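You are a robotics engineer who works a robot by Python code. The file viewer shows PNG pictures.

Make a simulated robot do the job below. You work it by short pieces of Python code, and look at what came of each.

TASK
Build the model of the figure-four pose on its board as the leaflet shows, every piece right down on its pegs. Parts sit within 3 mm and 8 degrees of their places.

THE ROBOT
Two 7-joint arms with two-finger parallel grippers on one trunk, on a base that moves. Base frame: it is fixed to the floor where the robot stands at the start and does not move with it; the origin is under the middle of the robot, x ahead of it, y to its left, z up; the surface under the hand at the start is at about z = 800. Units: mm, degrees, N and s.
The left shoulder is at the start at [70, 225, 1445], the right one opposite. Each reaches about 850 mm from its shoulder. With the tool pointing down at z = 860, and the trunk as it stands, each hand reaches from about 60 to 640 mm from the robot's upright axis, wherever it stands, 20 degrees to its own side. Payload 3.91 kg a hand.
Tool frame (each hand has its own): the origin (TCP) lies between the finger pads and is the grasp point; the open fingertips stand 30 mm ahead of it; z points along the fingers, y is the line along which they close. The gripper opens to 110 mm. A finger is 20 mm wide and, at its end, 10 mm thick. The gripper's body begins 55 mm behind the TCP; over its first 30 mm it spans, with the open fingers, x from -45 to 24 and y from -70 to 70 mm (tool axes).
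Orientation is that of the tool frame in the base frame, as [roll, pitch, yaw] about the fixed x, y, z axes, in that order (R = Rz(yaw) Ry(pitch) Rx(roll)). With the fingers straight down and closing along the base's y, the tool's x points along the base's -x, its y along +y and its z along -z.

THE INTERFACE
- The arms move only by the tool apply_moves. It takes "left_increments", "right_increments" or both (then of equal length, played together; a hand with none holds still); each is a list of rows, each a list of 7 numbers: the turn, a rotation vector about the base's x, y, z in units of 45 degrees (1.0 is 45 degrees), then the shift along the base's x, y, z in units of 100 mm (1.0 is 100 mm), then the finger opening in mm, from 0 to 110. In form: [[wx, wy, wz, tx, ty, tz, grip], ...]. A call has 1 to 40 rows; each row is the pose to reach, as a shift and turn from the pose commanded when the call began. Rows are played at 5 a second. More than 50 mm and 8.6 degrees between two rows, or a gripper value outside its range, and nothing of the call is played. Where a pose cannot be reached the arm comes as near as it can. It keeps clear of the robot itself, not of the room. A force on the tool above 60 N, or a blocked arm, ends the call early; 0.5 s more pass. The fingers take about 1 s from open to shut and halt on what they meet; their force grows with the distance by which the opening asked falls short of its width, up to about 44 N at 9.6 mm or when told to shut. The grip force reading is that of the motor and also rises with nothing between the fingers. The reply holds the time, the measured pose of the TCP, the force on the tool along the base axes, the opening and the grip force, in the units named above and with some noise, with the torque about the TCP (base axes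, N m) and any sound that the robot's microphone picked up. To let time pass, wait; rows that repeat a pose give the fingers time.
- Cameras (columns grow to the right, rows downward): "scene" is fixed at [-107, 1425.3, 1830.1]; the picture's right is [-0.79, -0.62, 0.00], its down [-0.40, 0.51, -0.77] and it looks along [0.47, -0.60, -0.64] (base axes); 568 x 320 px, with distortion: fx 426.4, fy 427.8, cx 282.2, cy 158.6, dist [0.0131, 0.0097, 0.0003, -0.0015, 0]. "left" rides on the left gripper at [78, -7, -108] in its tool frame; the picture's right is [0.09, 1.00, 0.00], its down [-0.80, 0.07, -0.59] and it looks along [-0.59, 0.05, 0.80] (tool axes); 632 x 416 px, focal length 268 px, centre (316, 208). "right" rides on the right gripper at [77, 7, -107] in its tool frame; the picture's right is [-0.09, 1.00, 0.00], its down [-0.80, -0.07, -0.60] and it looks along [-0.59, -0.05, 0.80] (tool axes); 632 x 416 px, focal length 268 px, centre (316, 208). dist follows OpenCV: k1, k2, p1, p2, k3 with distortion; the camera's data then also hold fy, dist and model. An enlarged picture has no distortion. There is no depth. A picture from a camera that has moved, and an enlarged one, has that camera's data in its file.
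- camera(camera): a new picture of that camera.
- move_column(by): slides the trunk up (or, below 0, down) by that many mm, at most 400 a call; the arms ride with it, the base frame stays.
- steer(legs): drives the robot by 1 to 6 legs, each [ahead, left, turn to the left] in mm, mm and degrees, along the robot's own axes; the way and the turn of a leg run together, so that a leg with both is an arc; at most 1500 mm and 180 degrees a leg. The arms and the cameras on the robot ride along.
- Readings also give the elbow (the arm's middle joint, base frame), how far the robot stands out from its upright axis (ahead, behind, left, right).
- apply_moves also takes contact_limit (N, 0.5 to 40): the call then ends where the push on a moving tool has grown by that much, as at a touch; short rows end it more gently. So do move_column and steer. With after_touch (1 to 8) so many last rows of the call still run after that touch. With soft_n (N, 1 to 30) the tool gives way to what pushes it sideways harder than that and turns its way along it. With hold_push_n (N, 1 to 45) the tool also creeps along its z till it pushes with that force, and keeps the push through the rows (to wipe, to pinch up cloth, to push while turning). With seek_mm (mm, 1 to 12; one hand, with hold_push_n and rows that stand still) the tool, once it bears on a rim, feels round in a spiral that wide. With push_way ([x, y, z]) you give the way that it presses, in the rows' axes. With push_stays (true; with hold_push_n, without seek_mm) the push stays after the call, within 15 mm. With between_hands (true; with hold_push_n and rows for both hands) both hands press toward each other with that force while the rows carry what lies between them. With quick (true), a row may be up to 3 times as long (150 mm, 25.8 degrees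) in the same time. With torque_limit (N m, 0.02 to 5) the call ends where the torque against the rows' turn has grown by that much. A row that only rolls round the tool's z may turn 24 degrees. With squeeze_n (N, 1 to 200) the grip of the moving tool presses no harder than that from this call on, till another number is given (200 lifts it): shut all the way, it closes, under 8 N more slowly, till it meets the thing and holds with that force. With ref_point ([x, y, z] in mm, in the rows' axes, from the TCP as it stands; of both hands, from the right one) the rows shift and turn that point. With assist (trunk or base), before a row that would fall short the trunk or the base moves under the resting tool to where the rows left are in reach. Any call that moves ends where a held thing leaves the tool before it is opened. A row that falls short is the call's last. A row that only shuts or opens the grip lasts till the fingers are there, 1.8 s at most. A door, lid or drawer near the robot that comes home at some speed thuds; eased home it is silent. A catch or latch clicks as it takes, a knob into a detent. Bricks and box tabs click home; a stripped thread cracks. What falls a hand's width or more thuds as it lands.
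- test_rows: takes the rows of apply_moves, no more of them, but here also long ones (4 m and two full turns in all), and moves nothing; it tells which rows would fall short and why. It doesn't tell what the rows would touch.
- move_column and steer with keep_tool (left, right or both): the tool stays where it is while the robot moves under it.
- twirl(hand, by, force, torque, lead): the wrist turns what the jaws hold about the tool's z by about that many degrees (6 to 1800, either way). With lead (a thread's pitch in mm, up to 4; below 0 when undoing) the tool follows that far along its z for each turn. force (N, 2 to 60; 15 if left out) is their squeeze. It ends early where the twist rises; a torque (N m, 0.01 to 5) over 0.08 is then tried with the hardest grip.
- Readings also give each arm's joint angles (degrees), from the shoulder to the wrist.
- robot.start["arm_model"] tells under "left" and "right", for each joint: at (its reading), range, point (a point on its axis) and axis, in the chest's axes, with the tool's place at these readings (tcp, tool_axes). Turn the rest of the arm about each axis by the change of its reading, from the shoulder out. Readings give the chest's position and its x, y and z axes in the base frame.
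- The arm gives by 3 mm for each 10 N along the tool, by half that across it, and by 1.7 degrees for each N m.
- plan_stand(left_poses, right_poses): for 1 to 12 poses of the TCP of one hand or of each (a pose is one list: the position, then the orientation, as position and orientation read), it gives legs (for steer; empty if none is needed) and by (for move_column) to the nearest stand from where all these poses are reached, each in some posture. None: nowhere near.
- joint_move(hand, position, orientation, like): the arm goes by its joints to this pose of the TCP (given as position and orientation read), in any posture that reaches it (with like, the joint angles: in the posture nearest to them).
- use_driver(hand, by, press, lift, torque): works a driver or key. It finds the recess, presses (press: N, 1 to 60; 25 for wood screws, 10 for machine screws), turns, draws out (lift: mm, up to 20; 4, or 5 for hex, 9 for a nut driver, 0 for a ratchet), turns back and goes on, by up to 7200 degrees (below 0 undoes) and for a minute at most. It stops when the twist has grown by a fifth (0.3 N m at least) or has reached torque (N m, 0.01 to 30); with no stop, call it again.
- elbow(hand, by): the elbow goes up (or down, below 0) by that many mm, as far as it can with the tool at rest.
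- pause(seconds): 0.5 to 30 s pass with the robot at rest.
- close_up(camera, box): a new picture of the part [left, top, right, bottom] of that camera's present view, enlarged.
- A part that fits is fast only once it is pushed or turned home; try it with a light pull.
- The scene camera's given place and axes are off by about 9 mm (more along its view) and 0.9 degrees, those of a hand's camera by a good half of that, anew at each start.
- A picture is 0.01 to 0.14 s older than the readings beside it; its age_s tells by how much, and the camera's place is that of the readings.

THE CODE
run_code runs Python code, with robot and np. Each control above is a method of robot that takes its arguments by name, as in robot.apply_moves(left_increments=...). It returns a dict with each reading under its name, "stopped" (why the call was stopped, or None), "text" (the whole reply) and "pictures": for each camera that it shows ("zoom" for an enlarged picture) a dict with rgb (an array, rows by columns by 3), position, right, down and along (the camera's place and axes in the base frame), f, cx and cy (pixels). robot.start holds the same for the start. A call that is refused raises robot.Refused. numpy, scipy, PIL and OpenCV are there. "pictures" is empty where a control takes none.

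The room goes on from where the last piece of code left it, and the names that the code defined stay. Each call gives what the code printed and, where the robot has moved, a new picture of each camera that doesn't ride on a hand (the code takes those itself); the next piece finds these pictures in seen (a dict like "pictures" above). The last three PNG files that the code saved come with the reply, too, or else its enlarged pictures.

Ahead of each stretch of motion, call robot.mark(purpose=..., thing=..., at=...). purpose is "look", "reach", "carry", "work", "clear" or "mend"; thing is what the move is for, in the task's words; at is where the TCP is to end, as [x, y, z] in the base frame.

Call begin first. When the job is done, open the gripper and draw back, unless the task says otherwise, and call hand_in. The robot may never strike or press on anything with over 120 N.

Request:
begin()

```text
The code runs in /workdir/runs/start0.
clock: 0.0
left_position: [400.2, 418.6, 1109.8]
left_orientation: [-180.0, 0.0, 180.0]
left_force: [0.0, 0.2, -0.3]
left_torque: [-0.01, -0.02, 0.05]
left_gripper_width: 109.7
left_gripper_force: 0.1
left_joint angles: [-41.8, 113.5, 14.3, 108.0, -56.5, 7.7, 121.9]
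left_elbow: [166.0, 496.4, 1522.9]
right_position: [501.4, -84.5, 1023.5]
right_orientation: [-179.9, -0.1, -180.0]
right_force: [-1.1, -0.9, 0.0]
right_torque: [-0.03, 0.01, 0.01]
right_gripper_width: 109.9
right_gripper_force: 0.2
right_joint angles: [13.4, -6.1, -13.2, 86.6, -14.0, -101.2, 28.0]
right_elbow: [157.9, -189.4, 1160.6]
trunk travel left (down, up): [-940.0, 0.0]
robot x, y, heading: [0.8, 2.6, 0.1]
stands out: [552.0, 265.0, 577.0, 283.0]
chest position: [5.1, 1.6, 1450.5]
chest axes: [[1.0, 0.0, -0.0035], [0.0, 1.0, -0.0018], [0.0035, 0.0018, 1.0]]
at 0 s; pictures: scene
```

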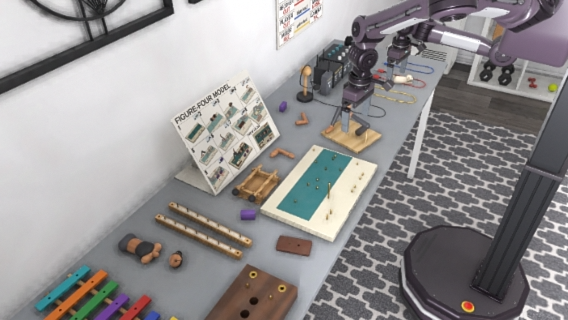

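```python
from PIL import Image
import cv2
def sv(p,name,scale=1):
    im=Image.fromarray(np.asarray(p['rgb']).astype(np.uint8))
    if scale!=1: im=im.resize((int(im.width*scale),int(im.height*scale)),Image.LANCZOS)
    im.save(name)
def info(p): return {k:v for k,v in p.items() if k!='rgb'}
print(robot.start.keys())
r=robot.close_up(camera='scene',box=[165,65,290,200]); print(r['text']); Z1=r['pictures']['zoom']; print(Z1['rgb'].shape,info(Z1)); sv(Z1,'z1.png')
L0=robot.camera(camera='left')['pictures']['left']; sv(L0,'l.png',2)
R0=robot.camera(camera='right')['pictures']['right']; sv(R0,'r.png',2)
print(info(L0),info(R0))
```

```text
dict_keys(['stopped', 'text', 'clock', 'left_position', 'left_orientation', 'left_force', 'left_torque', 'left_gripper_width', 'left_gripper_force', 'left_joint angles', 'left_elbow', 'right_position', 'right_orientation', 'right_force', 'right_torque', 'right_gripper_width', 'right_gripper_force', 'right_joint angles', 'right_elbow', 'trunk travel left (down, up)', 'robot x, y, heading', 'stands out', 'chest position', 'chest axes', 'pictures', 'arm_model'])
2.37 times; it has an f, cx and cy of its own
(319, 568, 3) {'position': array([-107. , 1425.3, 1830.1]), 'right': array([-0.7876, -0.6162,  0.    ]), 'down': array([-0.3953,  0.5053, -0.767 ]), 'along': array([ 0.4726, -0.6041, -0.6416]), 'f': 1011.4, 'cx': 413.3, 'cy': 221.2, 'age_s': 0.051}
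{'position': array([ 324.6,  410.6, 1219.9]), 'right': array([-0.088 ,  0.9961, -0.0028]), 'down': array([0.8017, 0.0725, 0.5933]), 'along': array([ 0.5912,  0.05  , -0.8049]), 'f': 267.7, 'cx': 316.0, 'cy': 208.0, 'age_s': 0.033} {'position': array([ 425.4,  -76.9, 1130. ]), 'right': array([ 8.730e-02,  9.962e-01, -5.000e-04]), 'down': array([ 0.802 , -0.0699,  0.5933]), 'along': array([ 0.5909, -0.0522, -0.805 ]), 'f': 267.7, 'cx': 316.0, 'cy': 208.0, 'age_s': 0.044}
at 0 s; pictures: z1.png, l.png, r.png
```

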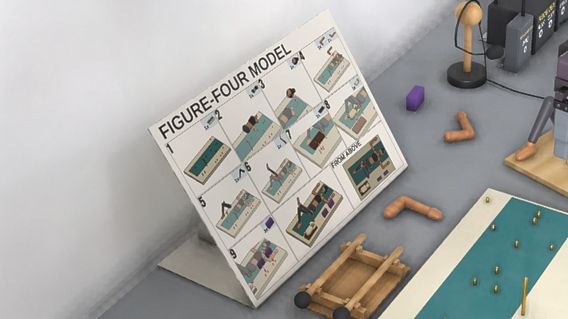

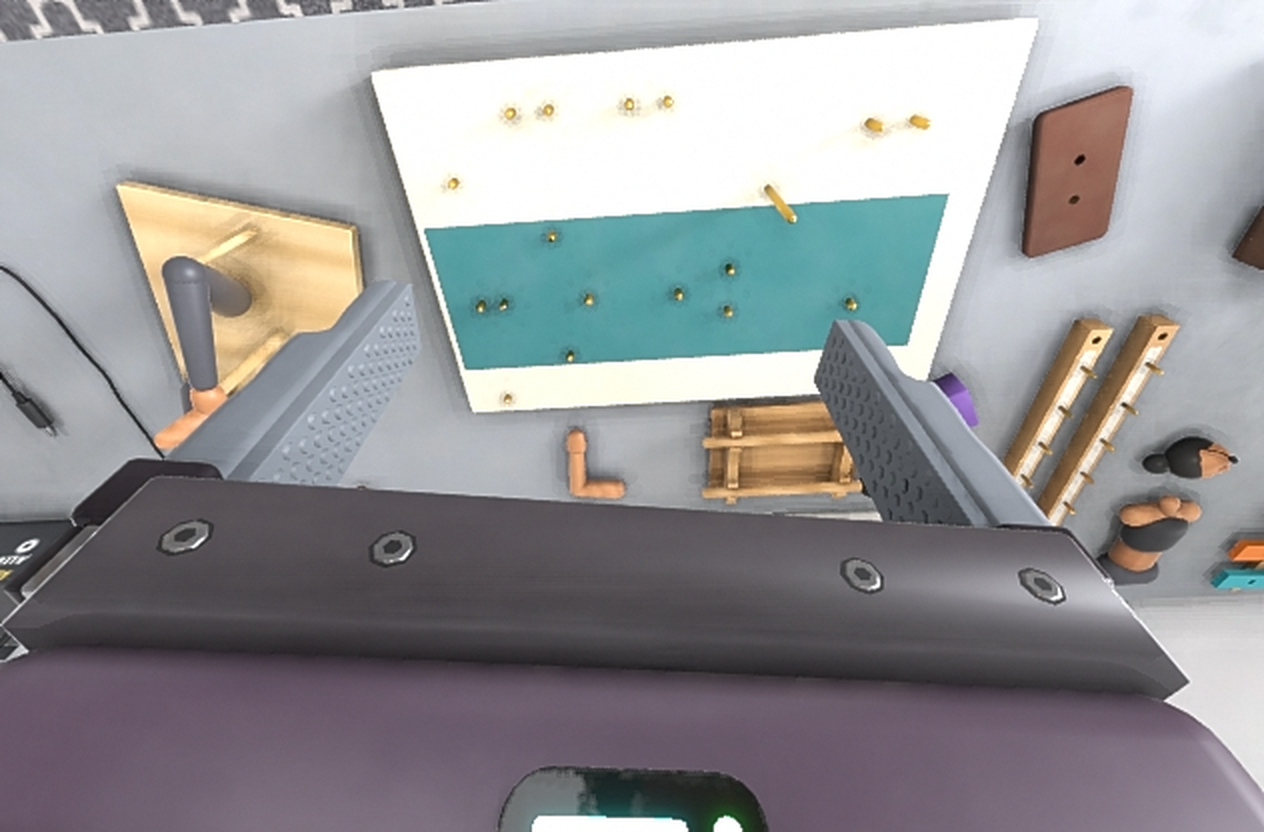

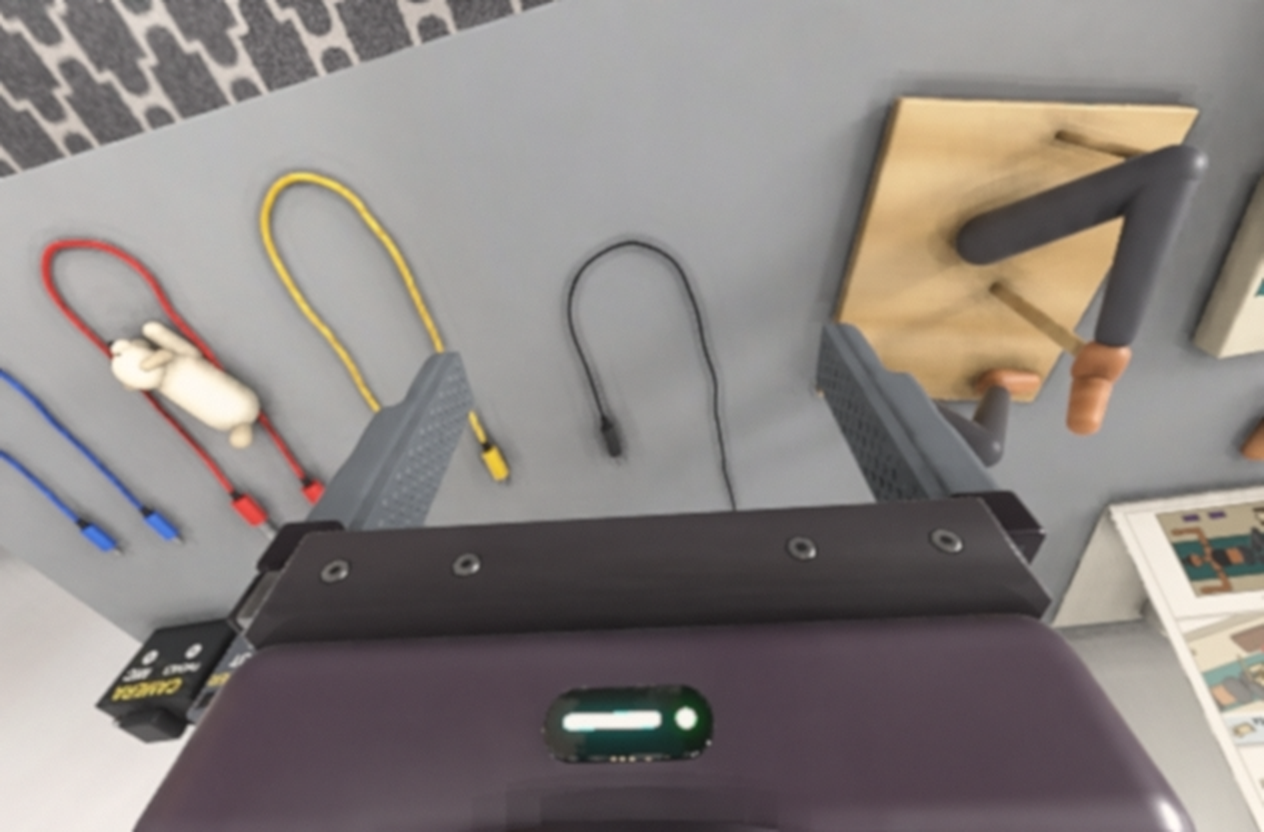

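```python
def zoom(cam,box,name=None,scale=2):
    r=robot.close_up(camera=cam,box=list(box)); p=r['pictures']['zoom']
    if name: sv(p,name,scale)
    return p
ZA=zoom('scene',[180,68,275,121],'z1.png',2.5)
ZB=zoom('scene',[185,108,280,161],'z2.png',2.5)
ZC=zoom('scene',[190,143,285,196],'z3.png',2.5)
print(info(ZA))
```

```text
{'position': array([-107. , 1425.3, 1830.1]), 'right': array([-0.7876, -0.6162,  0.    ]), 'down': array([-0.3953,  0.5053, -0.767 ]), 'along': array([ 0.4726, -0.6041, -0.6416]), 'f': 2554.1, 'cx': 610.9, 'cy': 542.1, 'age_s': 0.051}
at 0 s; pictures: z1.png, z2.png, z3.png
```

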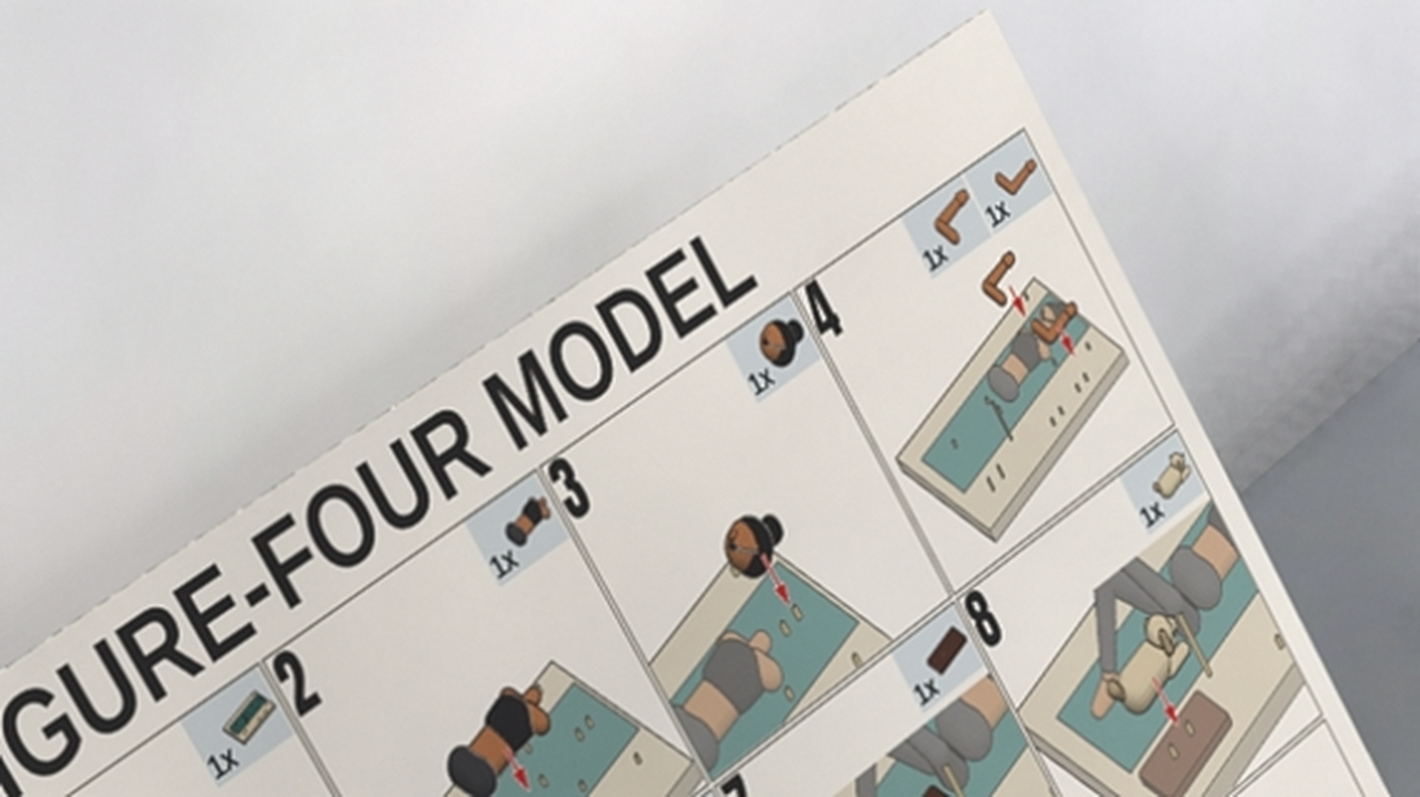

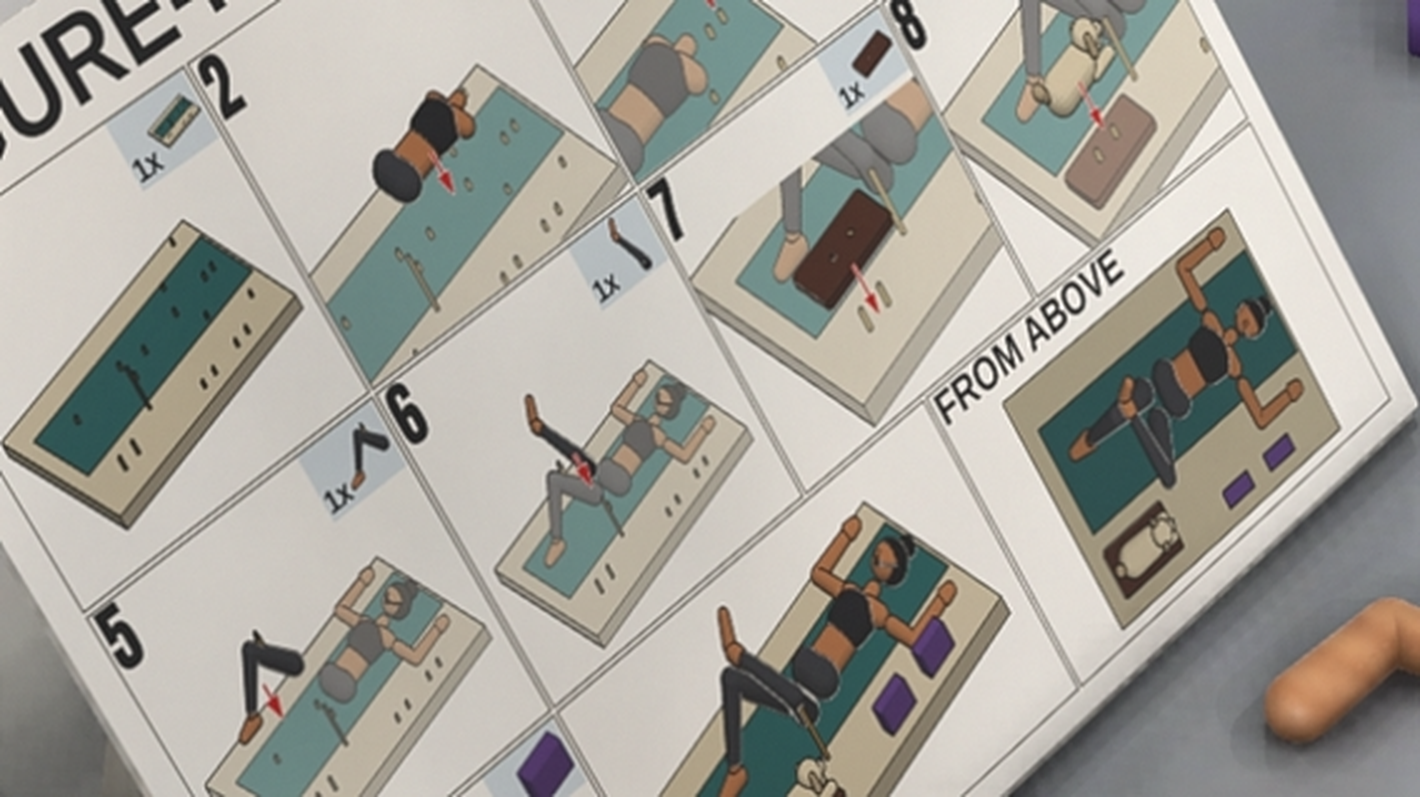

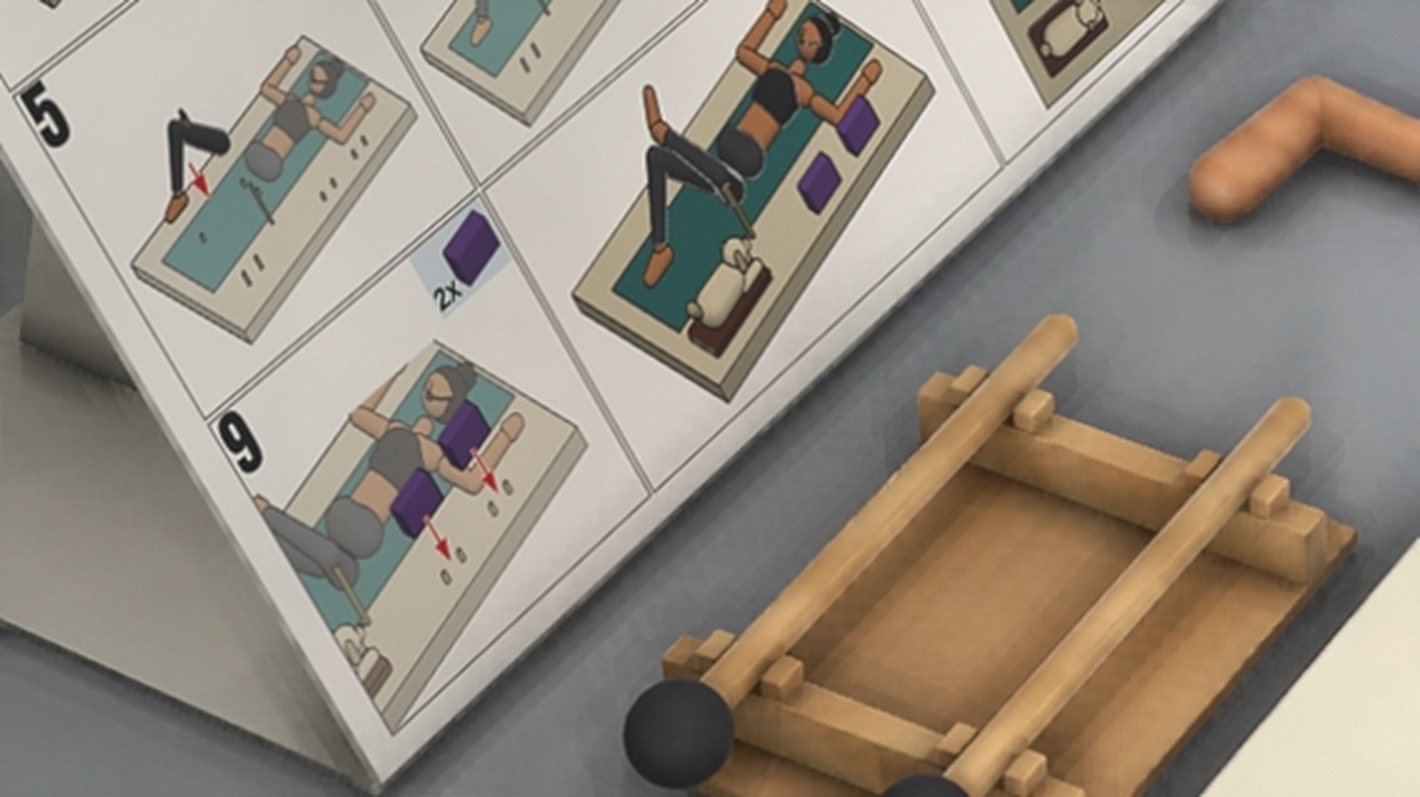

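```python
ZT=zoom('scene',[105,222,200,275],'z1.png',2.5)
ZS=zoom('scene',[300,100,395,153],'z2.png',2.5)
ZM=zoom('scene',[230,200,325,260],'z3.png',2.5)
```

```text
at 0 s; pictures: z1.png, z2.png, z3.png
```

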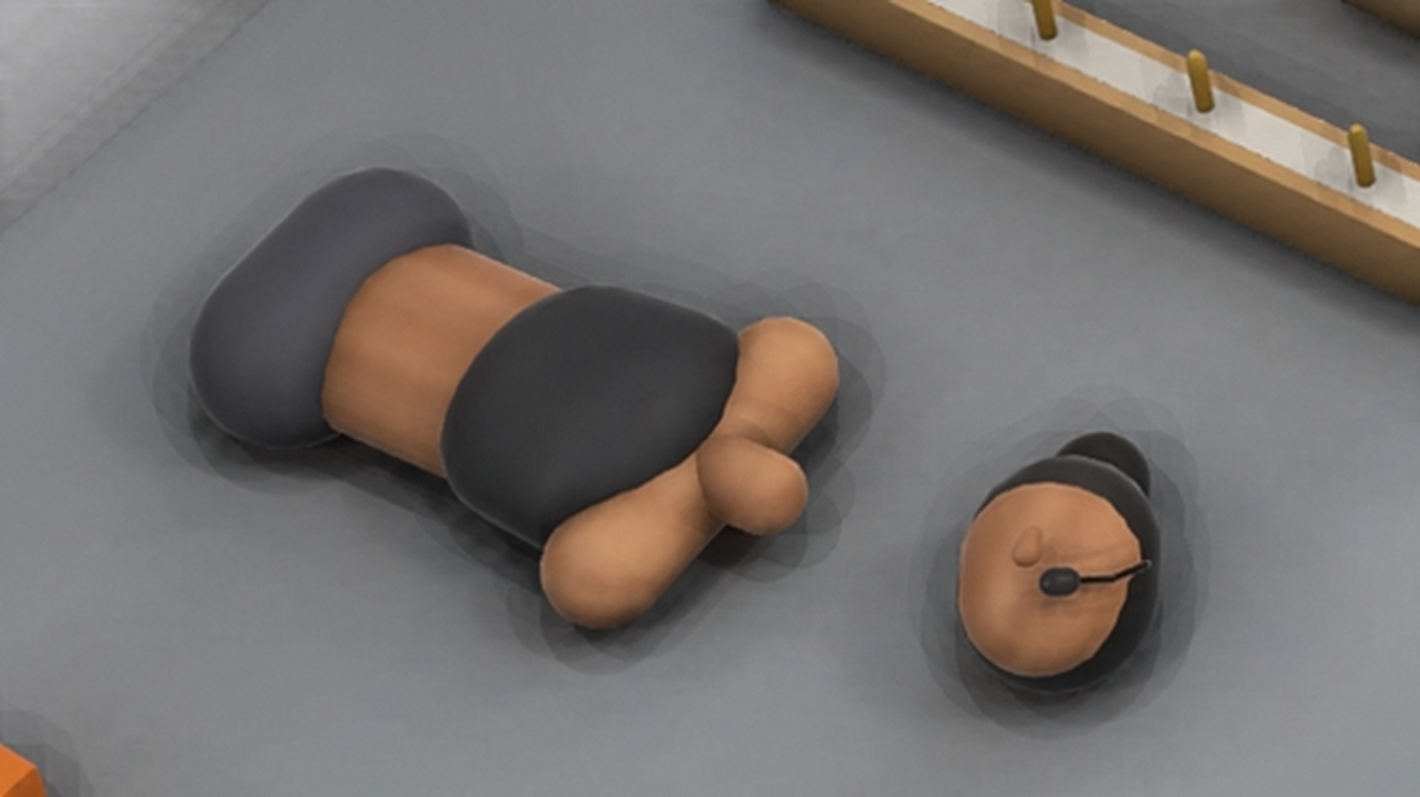

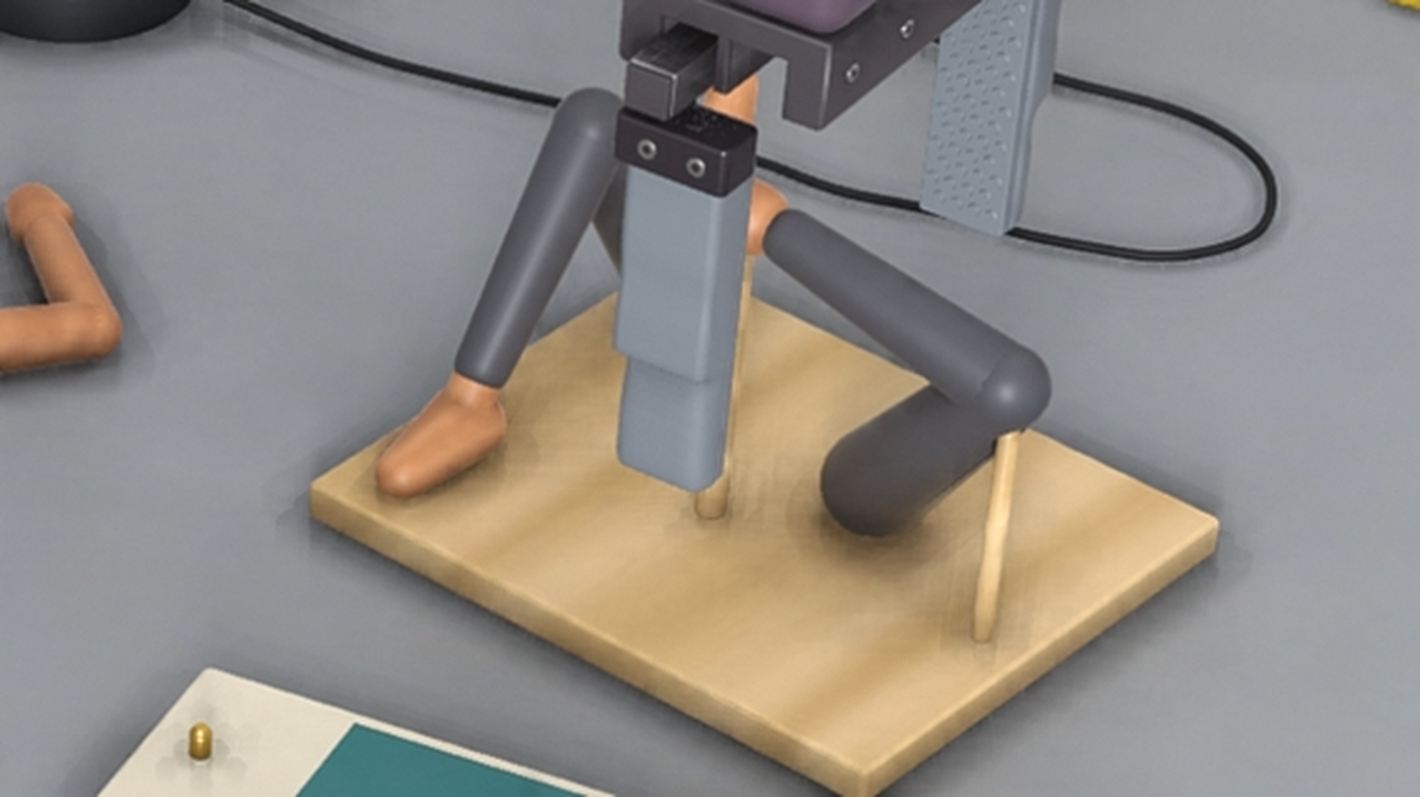

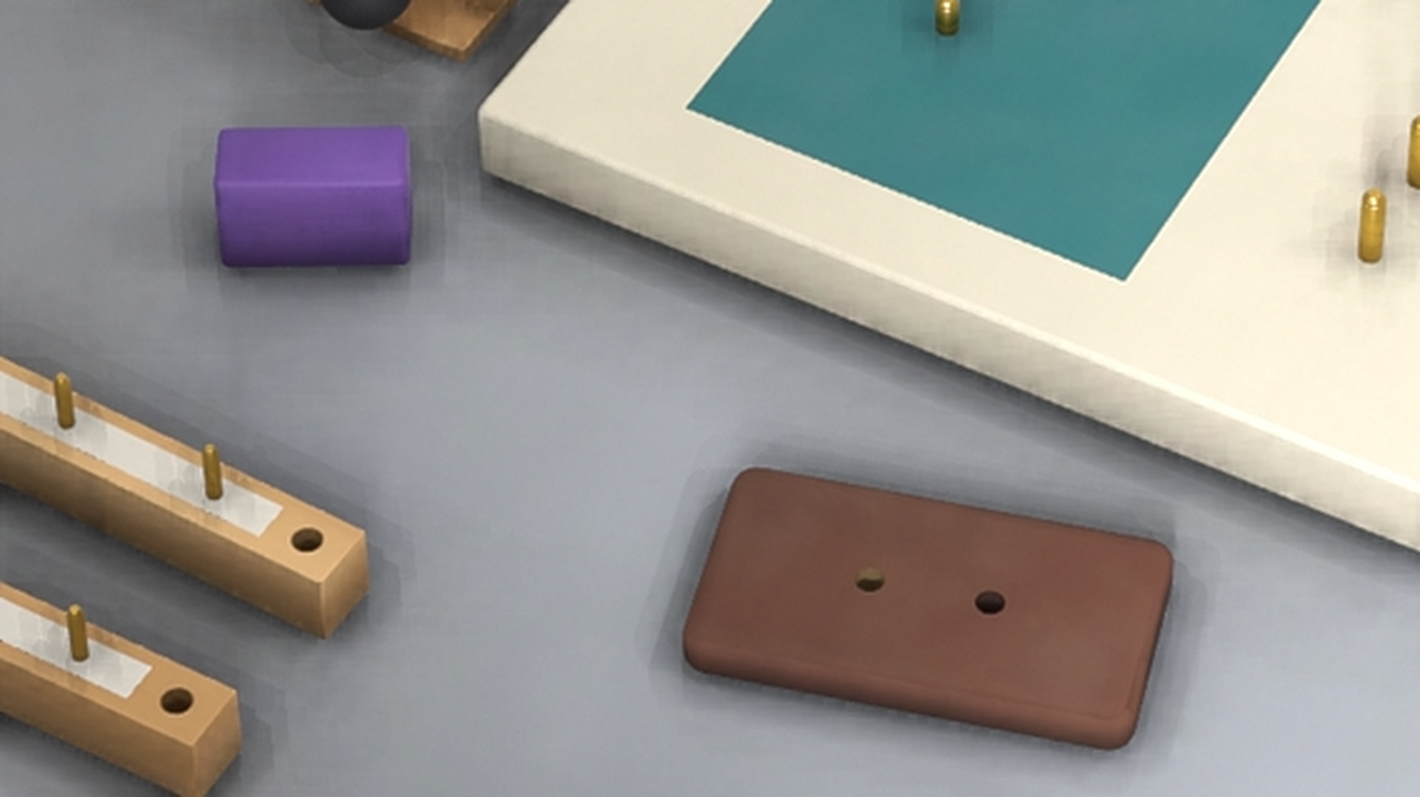

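```python
ZD=zoom('scene',[355,55,450,108],'z1.png',2.5)
ZE=zoom('scene',[245,95,340,165],'z2.png',2.5)
ZF=zoom('scene',[250,135,390,245],'z3.png',2.5)
```

```text
at 0 s; pictures: z1.png, z2.png, z3.png
```

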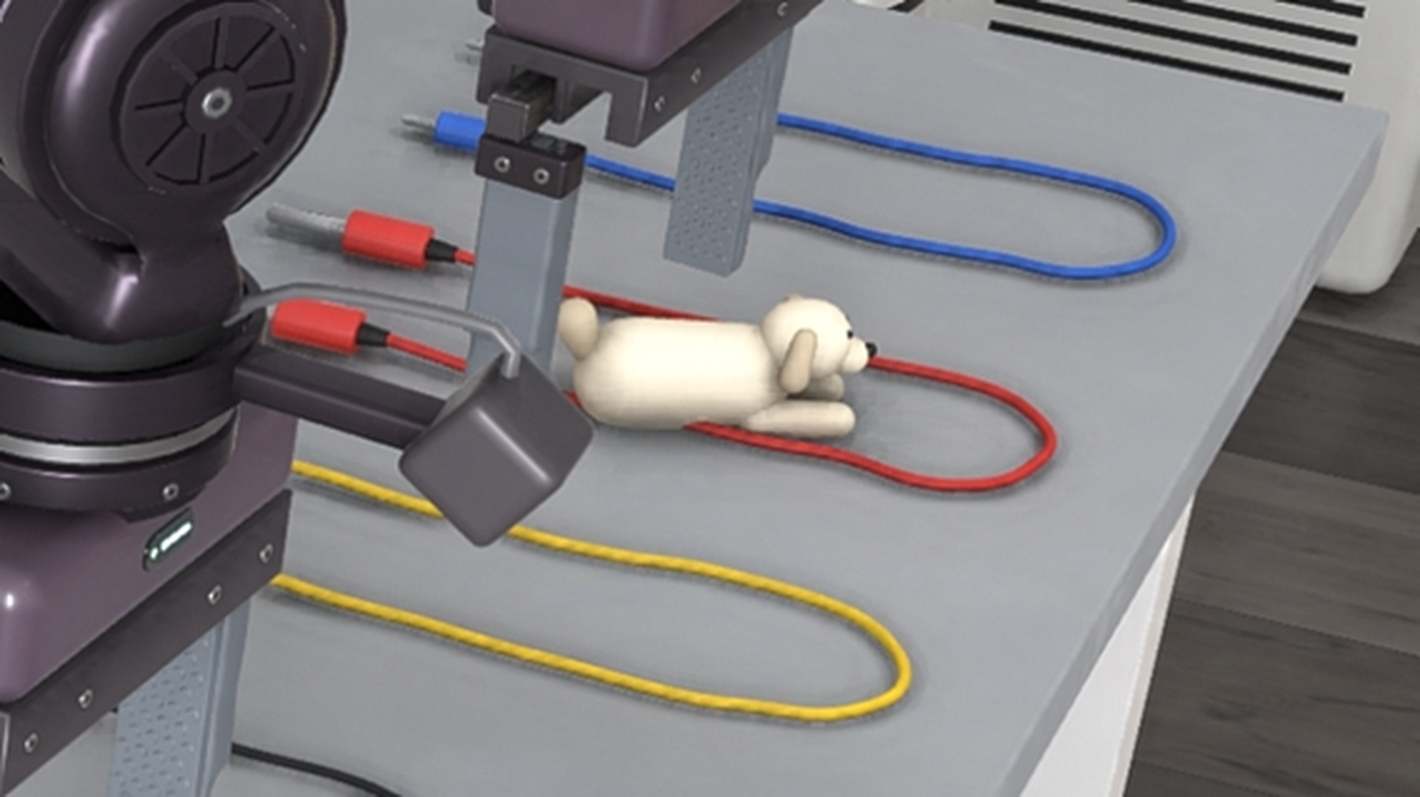

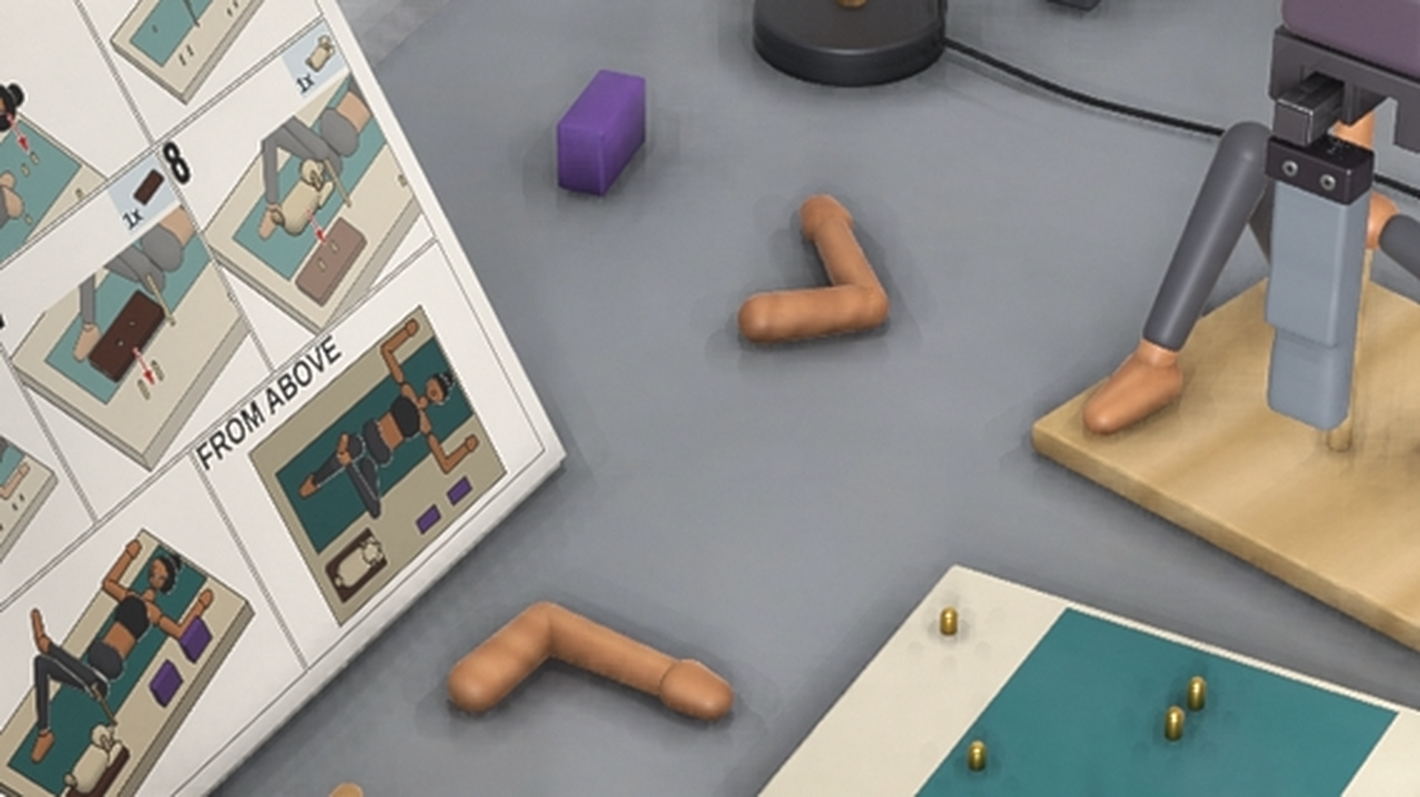

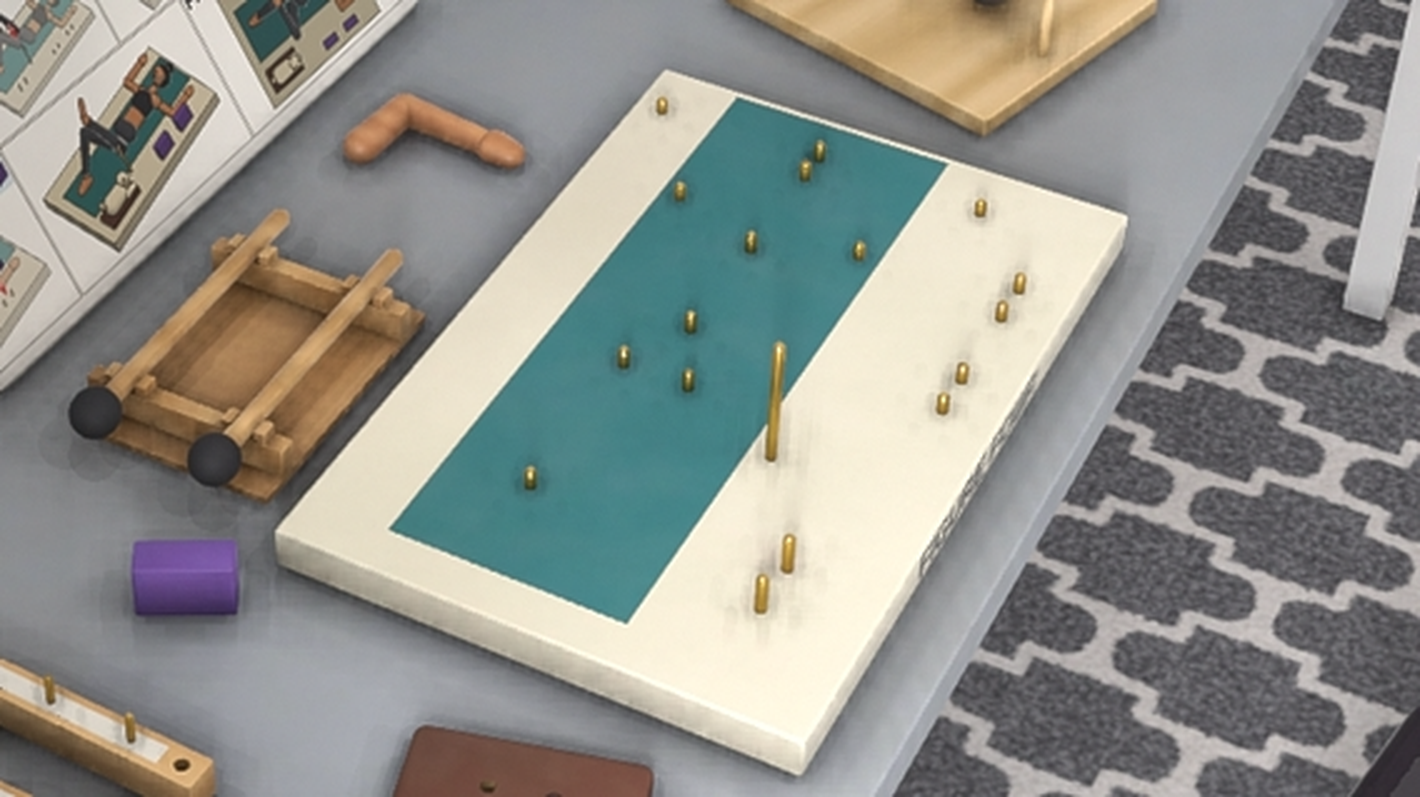

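```python
import time, pickle
from scipy.spatial.transform import Rotation as Rot
SZ={'scene':(568,320),'left':(632,416),'right':(632,416)}
def mosaic(cam,box=None,k=6):
    W,H=SZ[cam]
    if box is None: box=(0,0,W,H)
    f0={'scene':426.4,'left':267.7,'right':267.7}[cam]
    c0={'scene':(282.2,158.6),'left':(316,208),'right':(316,208)}[cam]
    tw,th=W/k,H/k
    nx=max(1,int(np.ceil((box[2]-box[0]-tw)/(tw*0.93)))+1); ny=max(1,int(np.ceil((box[3]-box[1]-th)/(th*0.93)))+1)
    xs=np.linspace(box[0],box[2]-tw,nx) if nx>1 else [min(max(0,(box[0]+box[2]-tw)/2),W-tw)]
    ys=np.linspace(box[1],box[3]-th,ny) if ny>1 else [min(max(0,(box[1]+box[3]-th)/2),H-th)]
    F=f0*k; cx=(c0[0]-box[0])*k; cy=(c0[1]-box[1])*k
    ow,oh=int((box[2]-box[0])*k),int((box[3]-box[1])*k)
    acc=np.zeros((oh,ow,3),np.float32); wt=np.zeros((oh,ow),np.float32); ps=[]
    for y in ys:
        for x in xs:
            p=robot.close_up(camera=cam,box=[float(x),float(y),float(x+tw),float(y+th)])['pictures']['zoom']
            s=F/p['f']
            M=np.array([[s,0,cx-s*p['cx']],[0,s,cy-s*p['cy']]])
            im=np.asarray(p['rgb']).astype(np.float32); h,w=im.shape[:2]
            ww=np.minimum.outer(np.minimum(np.arange(h),np.arange(h)[::-1])+.01,np.minimum(np.arange(w),np.arange(w)[::-1])+.01).astype(np.float32)
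            a=cv2.warpAffine(im,M,(ow,oh),flags=cv2.INTER_CUBIC,borderMode=cv2.BORDER_REPLICATE); b=cv2.warpAffine(ww,M,(ow,oh))
            acc+=a*b[...,None]; wt+=b; ps.append(p)
    out={kk:np.mean([q[kk] for q in ps],axis=0) for kk in ['position','right','down','along']}
    out.update(rgb=np.clip(acc/np.maximum(wt,1e-6)[...,None],0,255).astype(np.uint8),f=F,cx=cx,cy=cy,cam=cam,spread=np.std([q['position'] for q in ps],axis=0))
    return out
t=time.time()
S0=mosaic('scene',(60,40,450,320)); print(time.time()-t,S0['rgb'].shape)
ML0=mosaic('left',(0,0,632,310)); print(time.time()-t,ML0['spread'])
MR0=mosaic('right',(0,0,632,416)); print(time.time()-t)
sv(S0,'z1.png',0.7); sv(ML0,'z2.png',0.5); 
print(robot.start['arm_model'])
```

```text
26.582786321640015 (1680, 2340, 3)
72.1446521282196 [1.70530257e-13 2.27373675e-13 6.82121026e-13]
158.44189071655273
{'left': {'at': [-41.8, 113.52, 14.29, 108.04, -56.46, 7.65, 121.92], 'range': [[-66.0, 170.0], [-23.0, 147.0], [-147.0, 147.0], [2.0, 144.0], [-84.0, 84.0], [-115.0, 115.0], [-172.0, 172.0]], 'point': [[65.0, 152.4, -5.1], [65.0, 222.4, -5.0], [88.8, 304.9, 22.0], [162.0, 495.4, 75.6], [386.1, 404.8, -76.7], [391.9, 413.5, -151.0], [392.2, 413.6, -206.0]], 'axis': [[0.0, -1.0, -0.0018], [0.7478, 0.0012, -0.6639], [-0.2649, -0.9164, -0.3001], [-0.4053, 0.3882, -0.8277], [-0.5229, -0.8411, -0.1384], [-0.849, 0.5284, -0.0039], [-0.0061, -0.0024, 1.0]], 'slides': [False, False, False, False, False, False, False], 'tcp': [393.0, 413.9, -341.0], 'tool_axes': [[-1.0, -0.0004, -0.0061], [-0.0004, 1.0, 0.0024], [0.0061, 0.0024, -1.0]]}, 'right': {'at': [13.41, -6.08, -13.2, 86.61, -13.99, -101.24, 27.98], 'range': [[-66.0, 170.0], [-23.0, 147.0], [-147.0, 147.0], [2.0, 144.0], [-84.0, 84.0], [-115.0, 115.0], [-172.0, 172.0]],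 'point': [[65.0, -157.6, -5.7], [65.0, -227.6, -5.8], [86.1, -217.9, -92.8], [154.0, -190.8, -290.6], [429.1, -122.6, -254.5], [494.0, -88.1, -239.4], [494.3, -88.0, -294.4]], 'axis': [[0.0, -1.0, -0.0018], [-0.9719, 0.0004, -0.2353], [0.234, 0.1077, -0.9662], [0.2462, -0.968, -0.0483], [0.178, 0.0941, -0.9795], [0.4692, -0.8831, 0.0004], [0.006, 0.0027, -1.0]], 'slides': [False, False, False, False, False, False, False], 'tcp': [495.1, -87.6, -429.4], 'tool_axes': [[-1.0, -0.0001, -0.006], [-0.0001, 1.0, 0.0027], [0.006, 0.0027, -1.0]]}}
at 0 s; pictures: z1.png, z2.png
```

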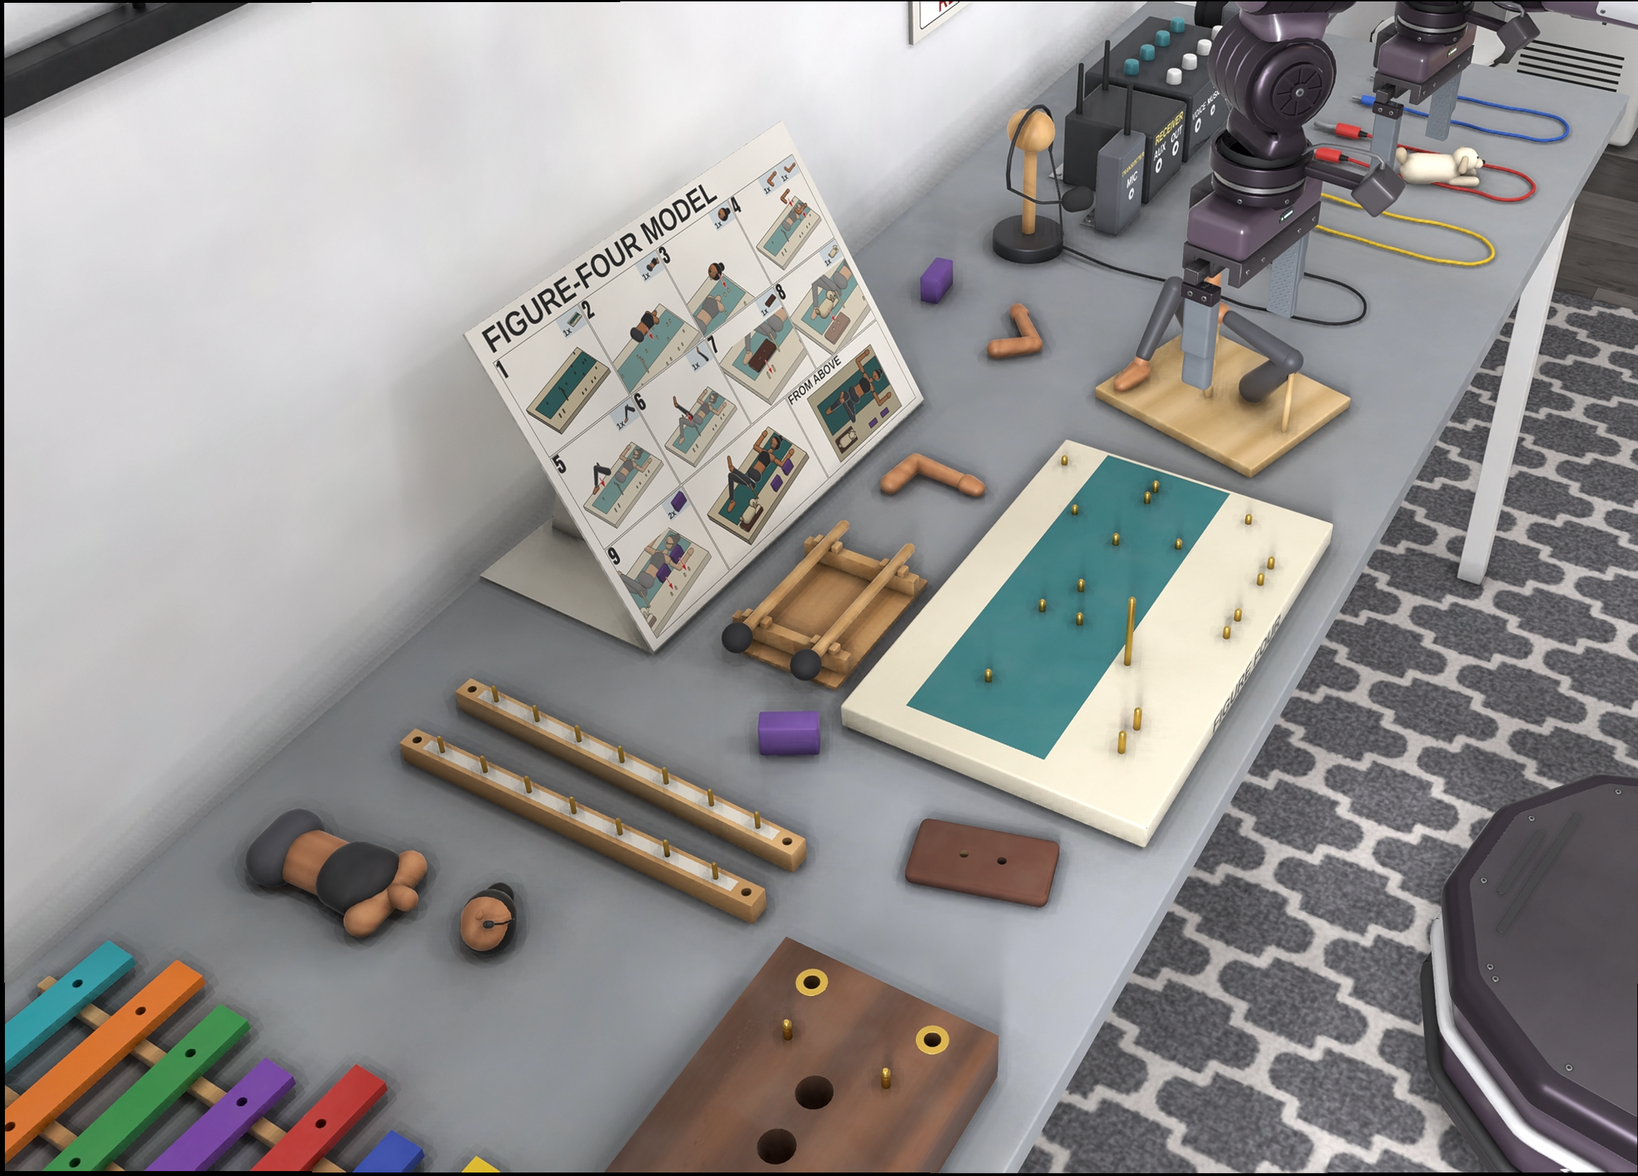

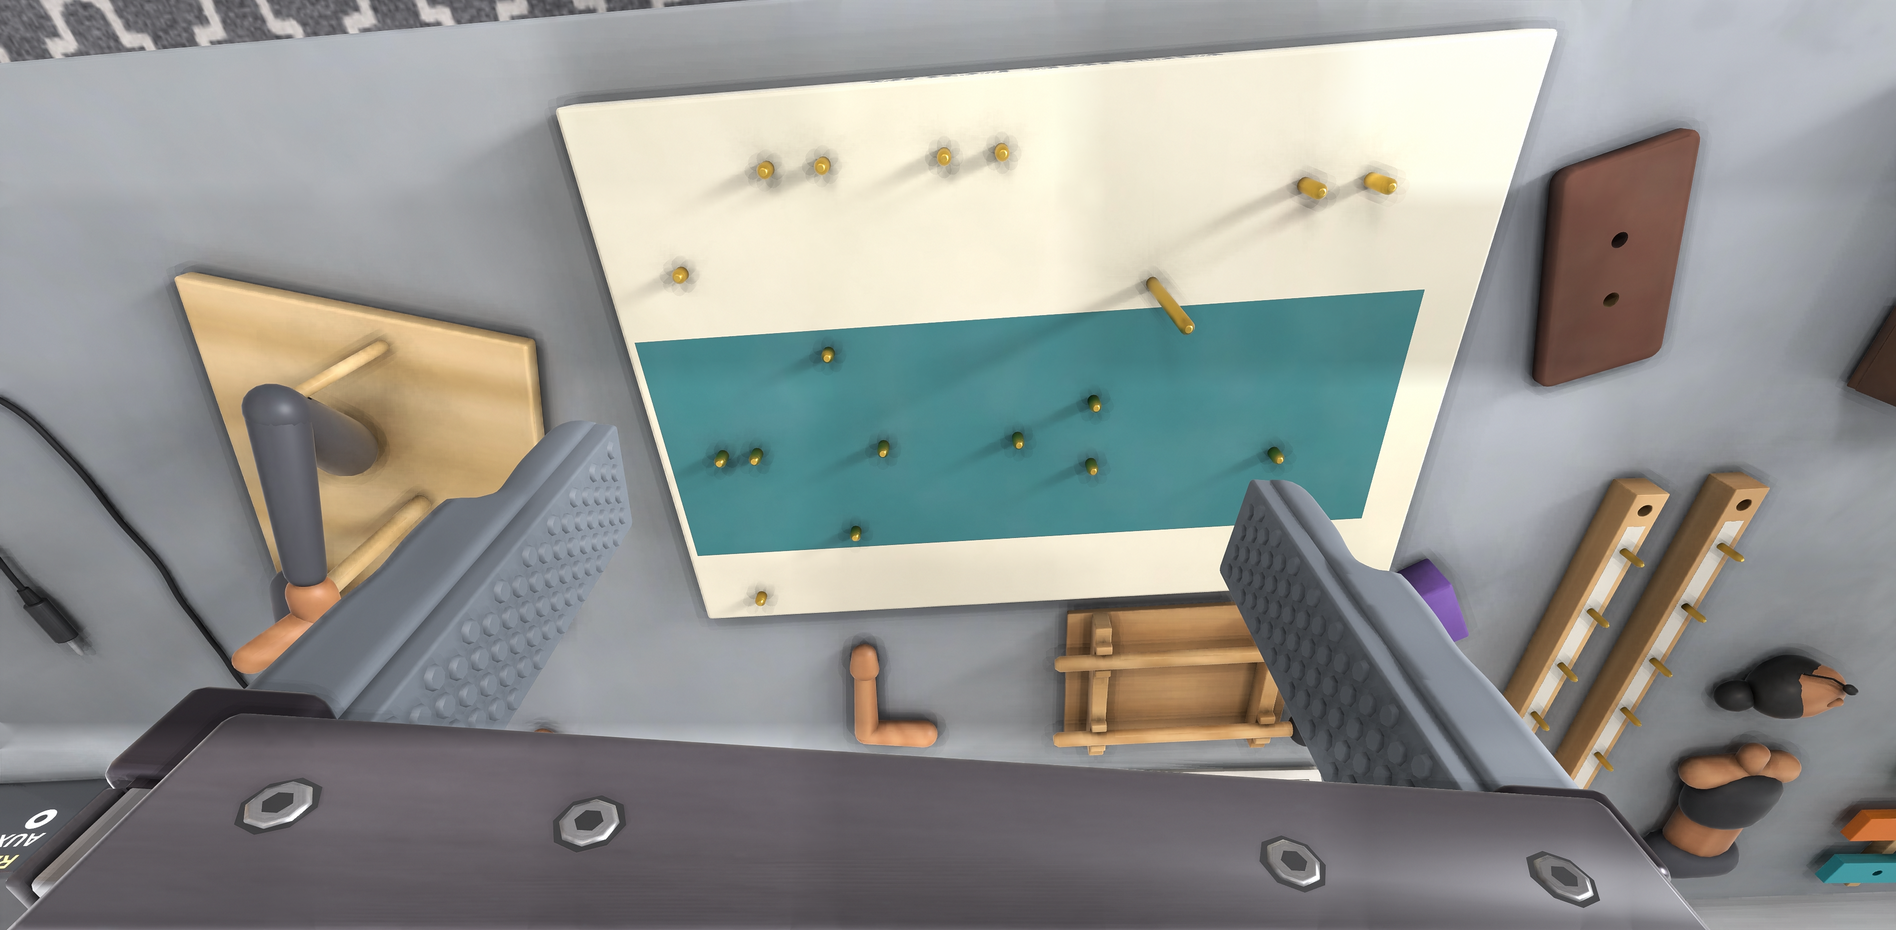

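```python
pickle.dump(dict(S0=S0,ML0=ML0,MR0=MR0),open('m0.pkl','wb'))
sv(MR0,'z1.png',0.45)
src=np.float32([[464,333],[783,121],[923,399],[654,650]])/0.7
W,H=1800,1350
M=cv2.getPerspectiveTransform(src,np.float32([[0,0],[W,0],[W,H],[0,H]]))
Image.fromarray(cv2.warpPerspective(S0['rgb'],M,(W,H),flags=cv2.INTER_CUBIC)).save('z2.png')
Image.fromarray(MR0['rgb'][1400:2496,3100:]).resize((1038,1644),Image.LANCZOS).save('z3.png')
```

```text
at 0 s; pictures: z1.png, z2.png, z3.png
```

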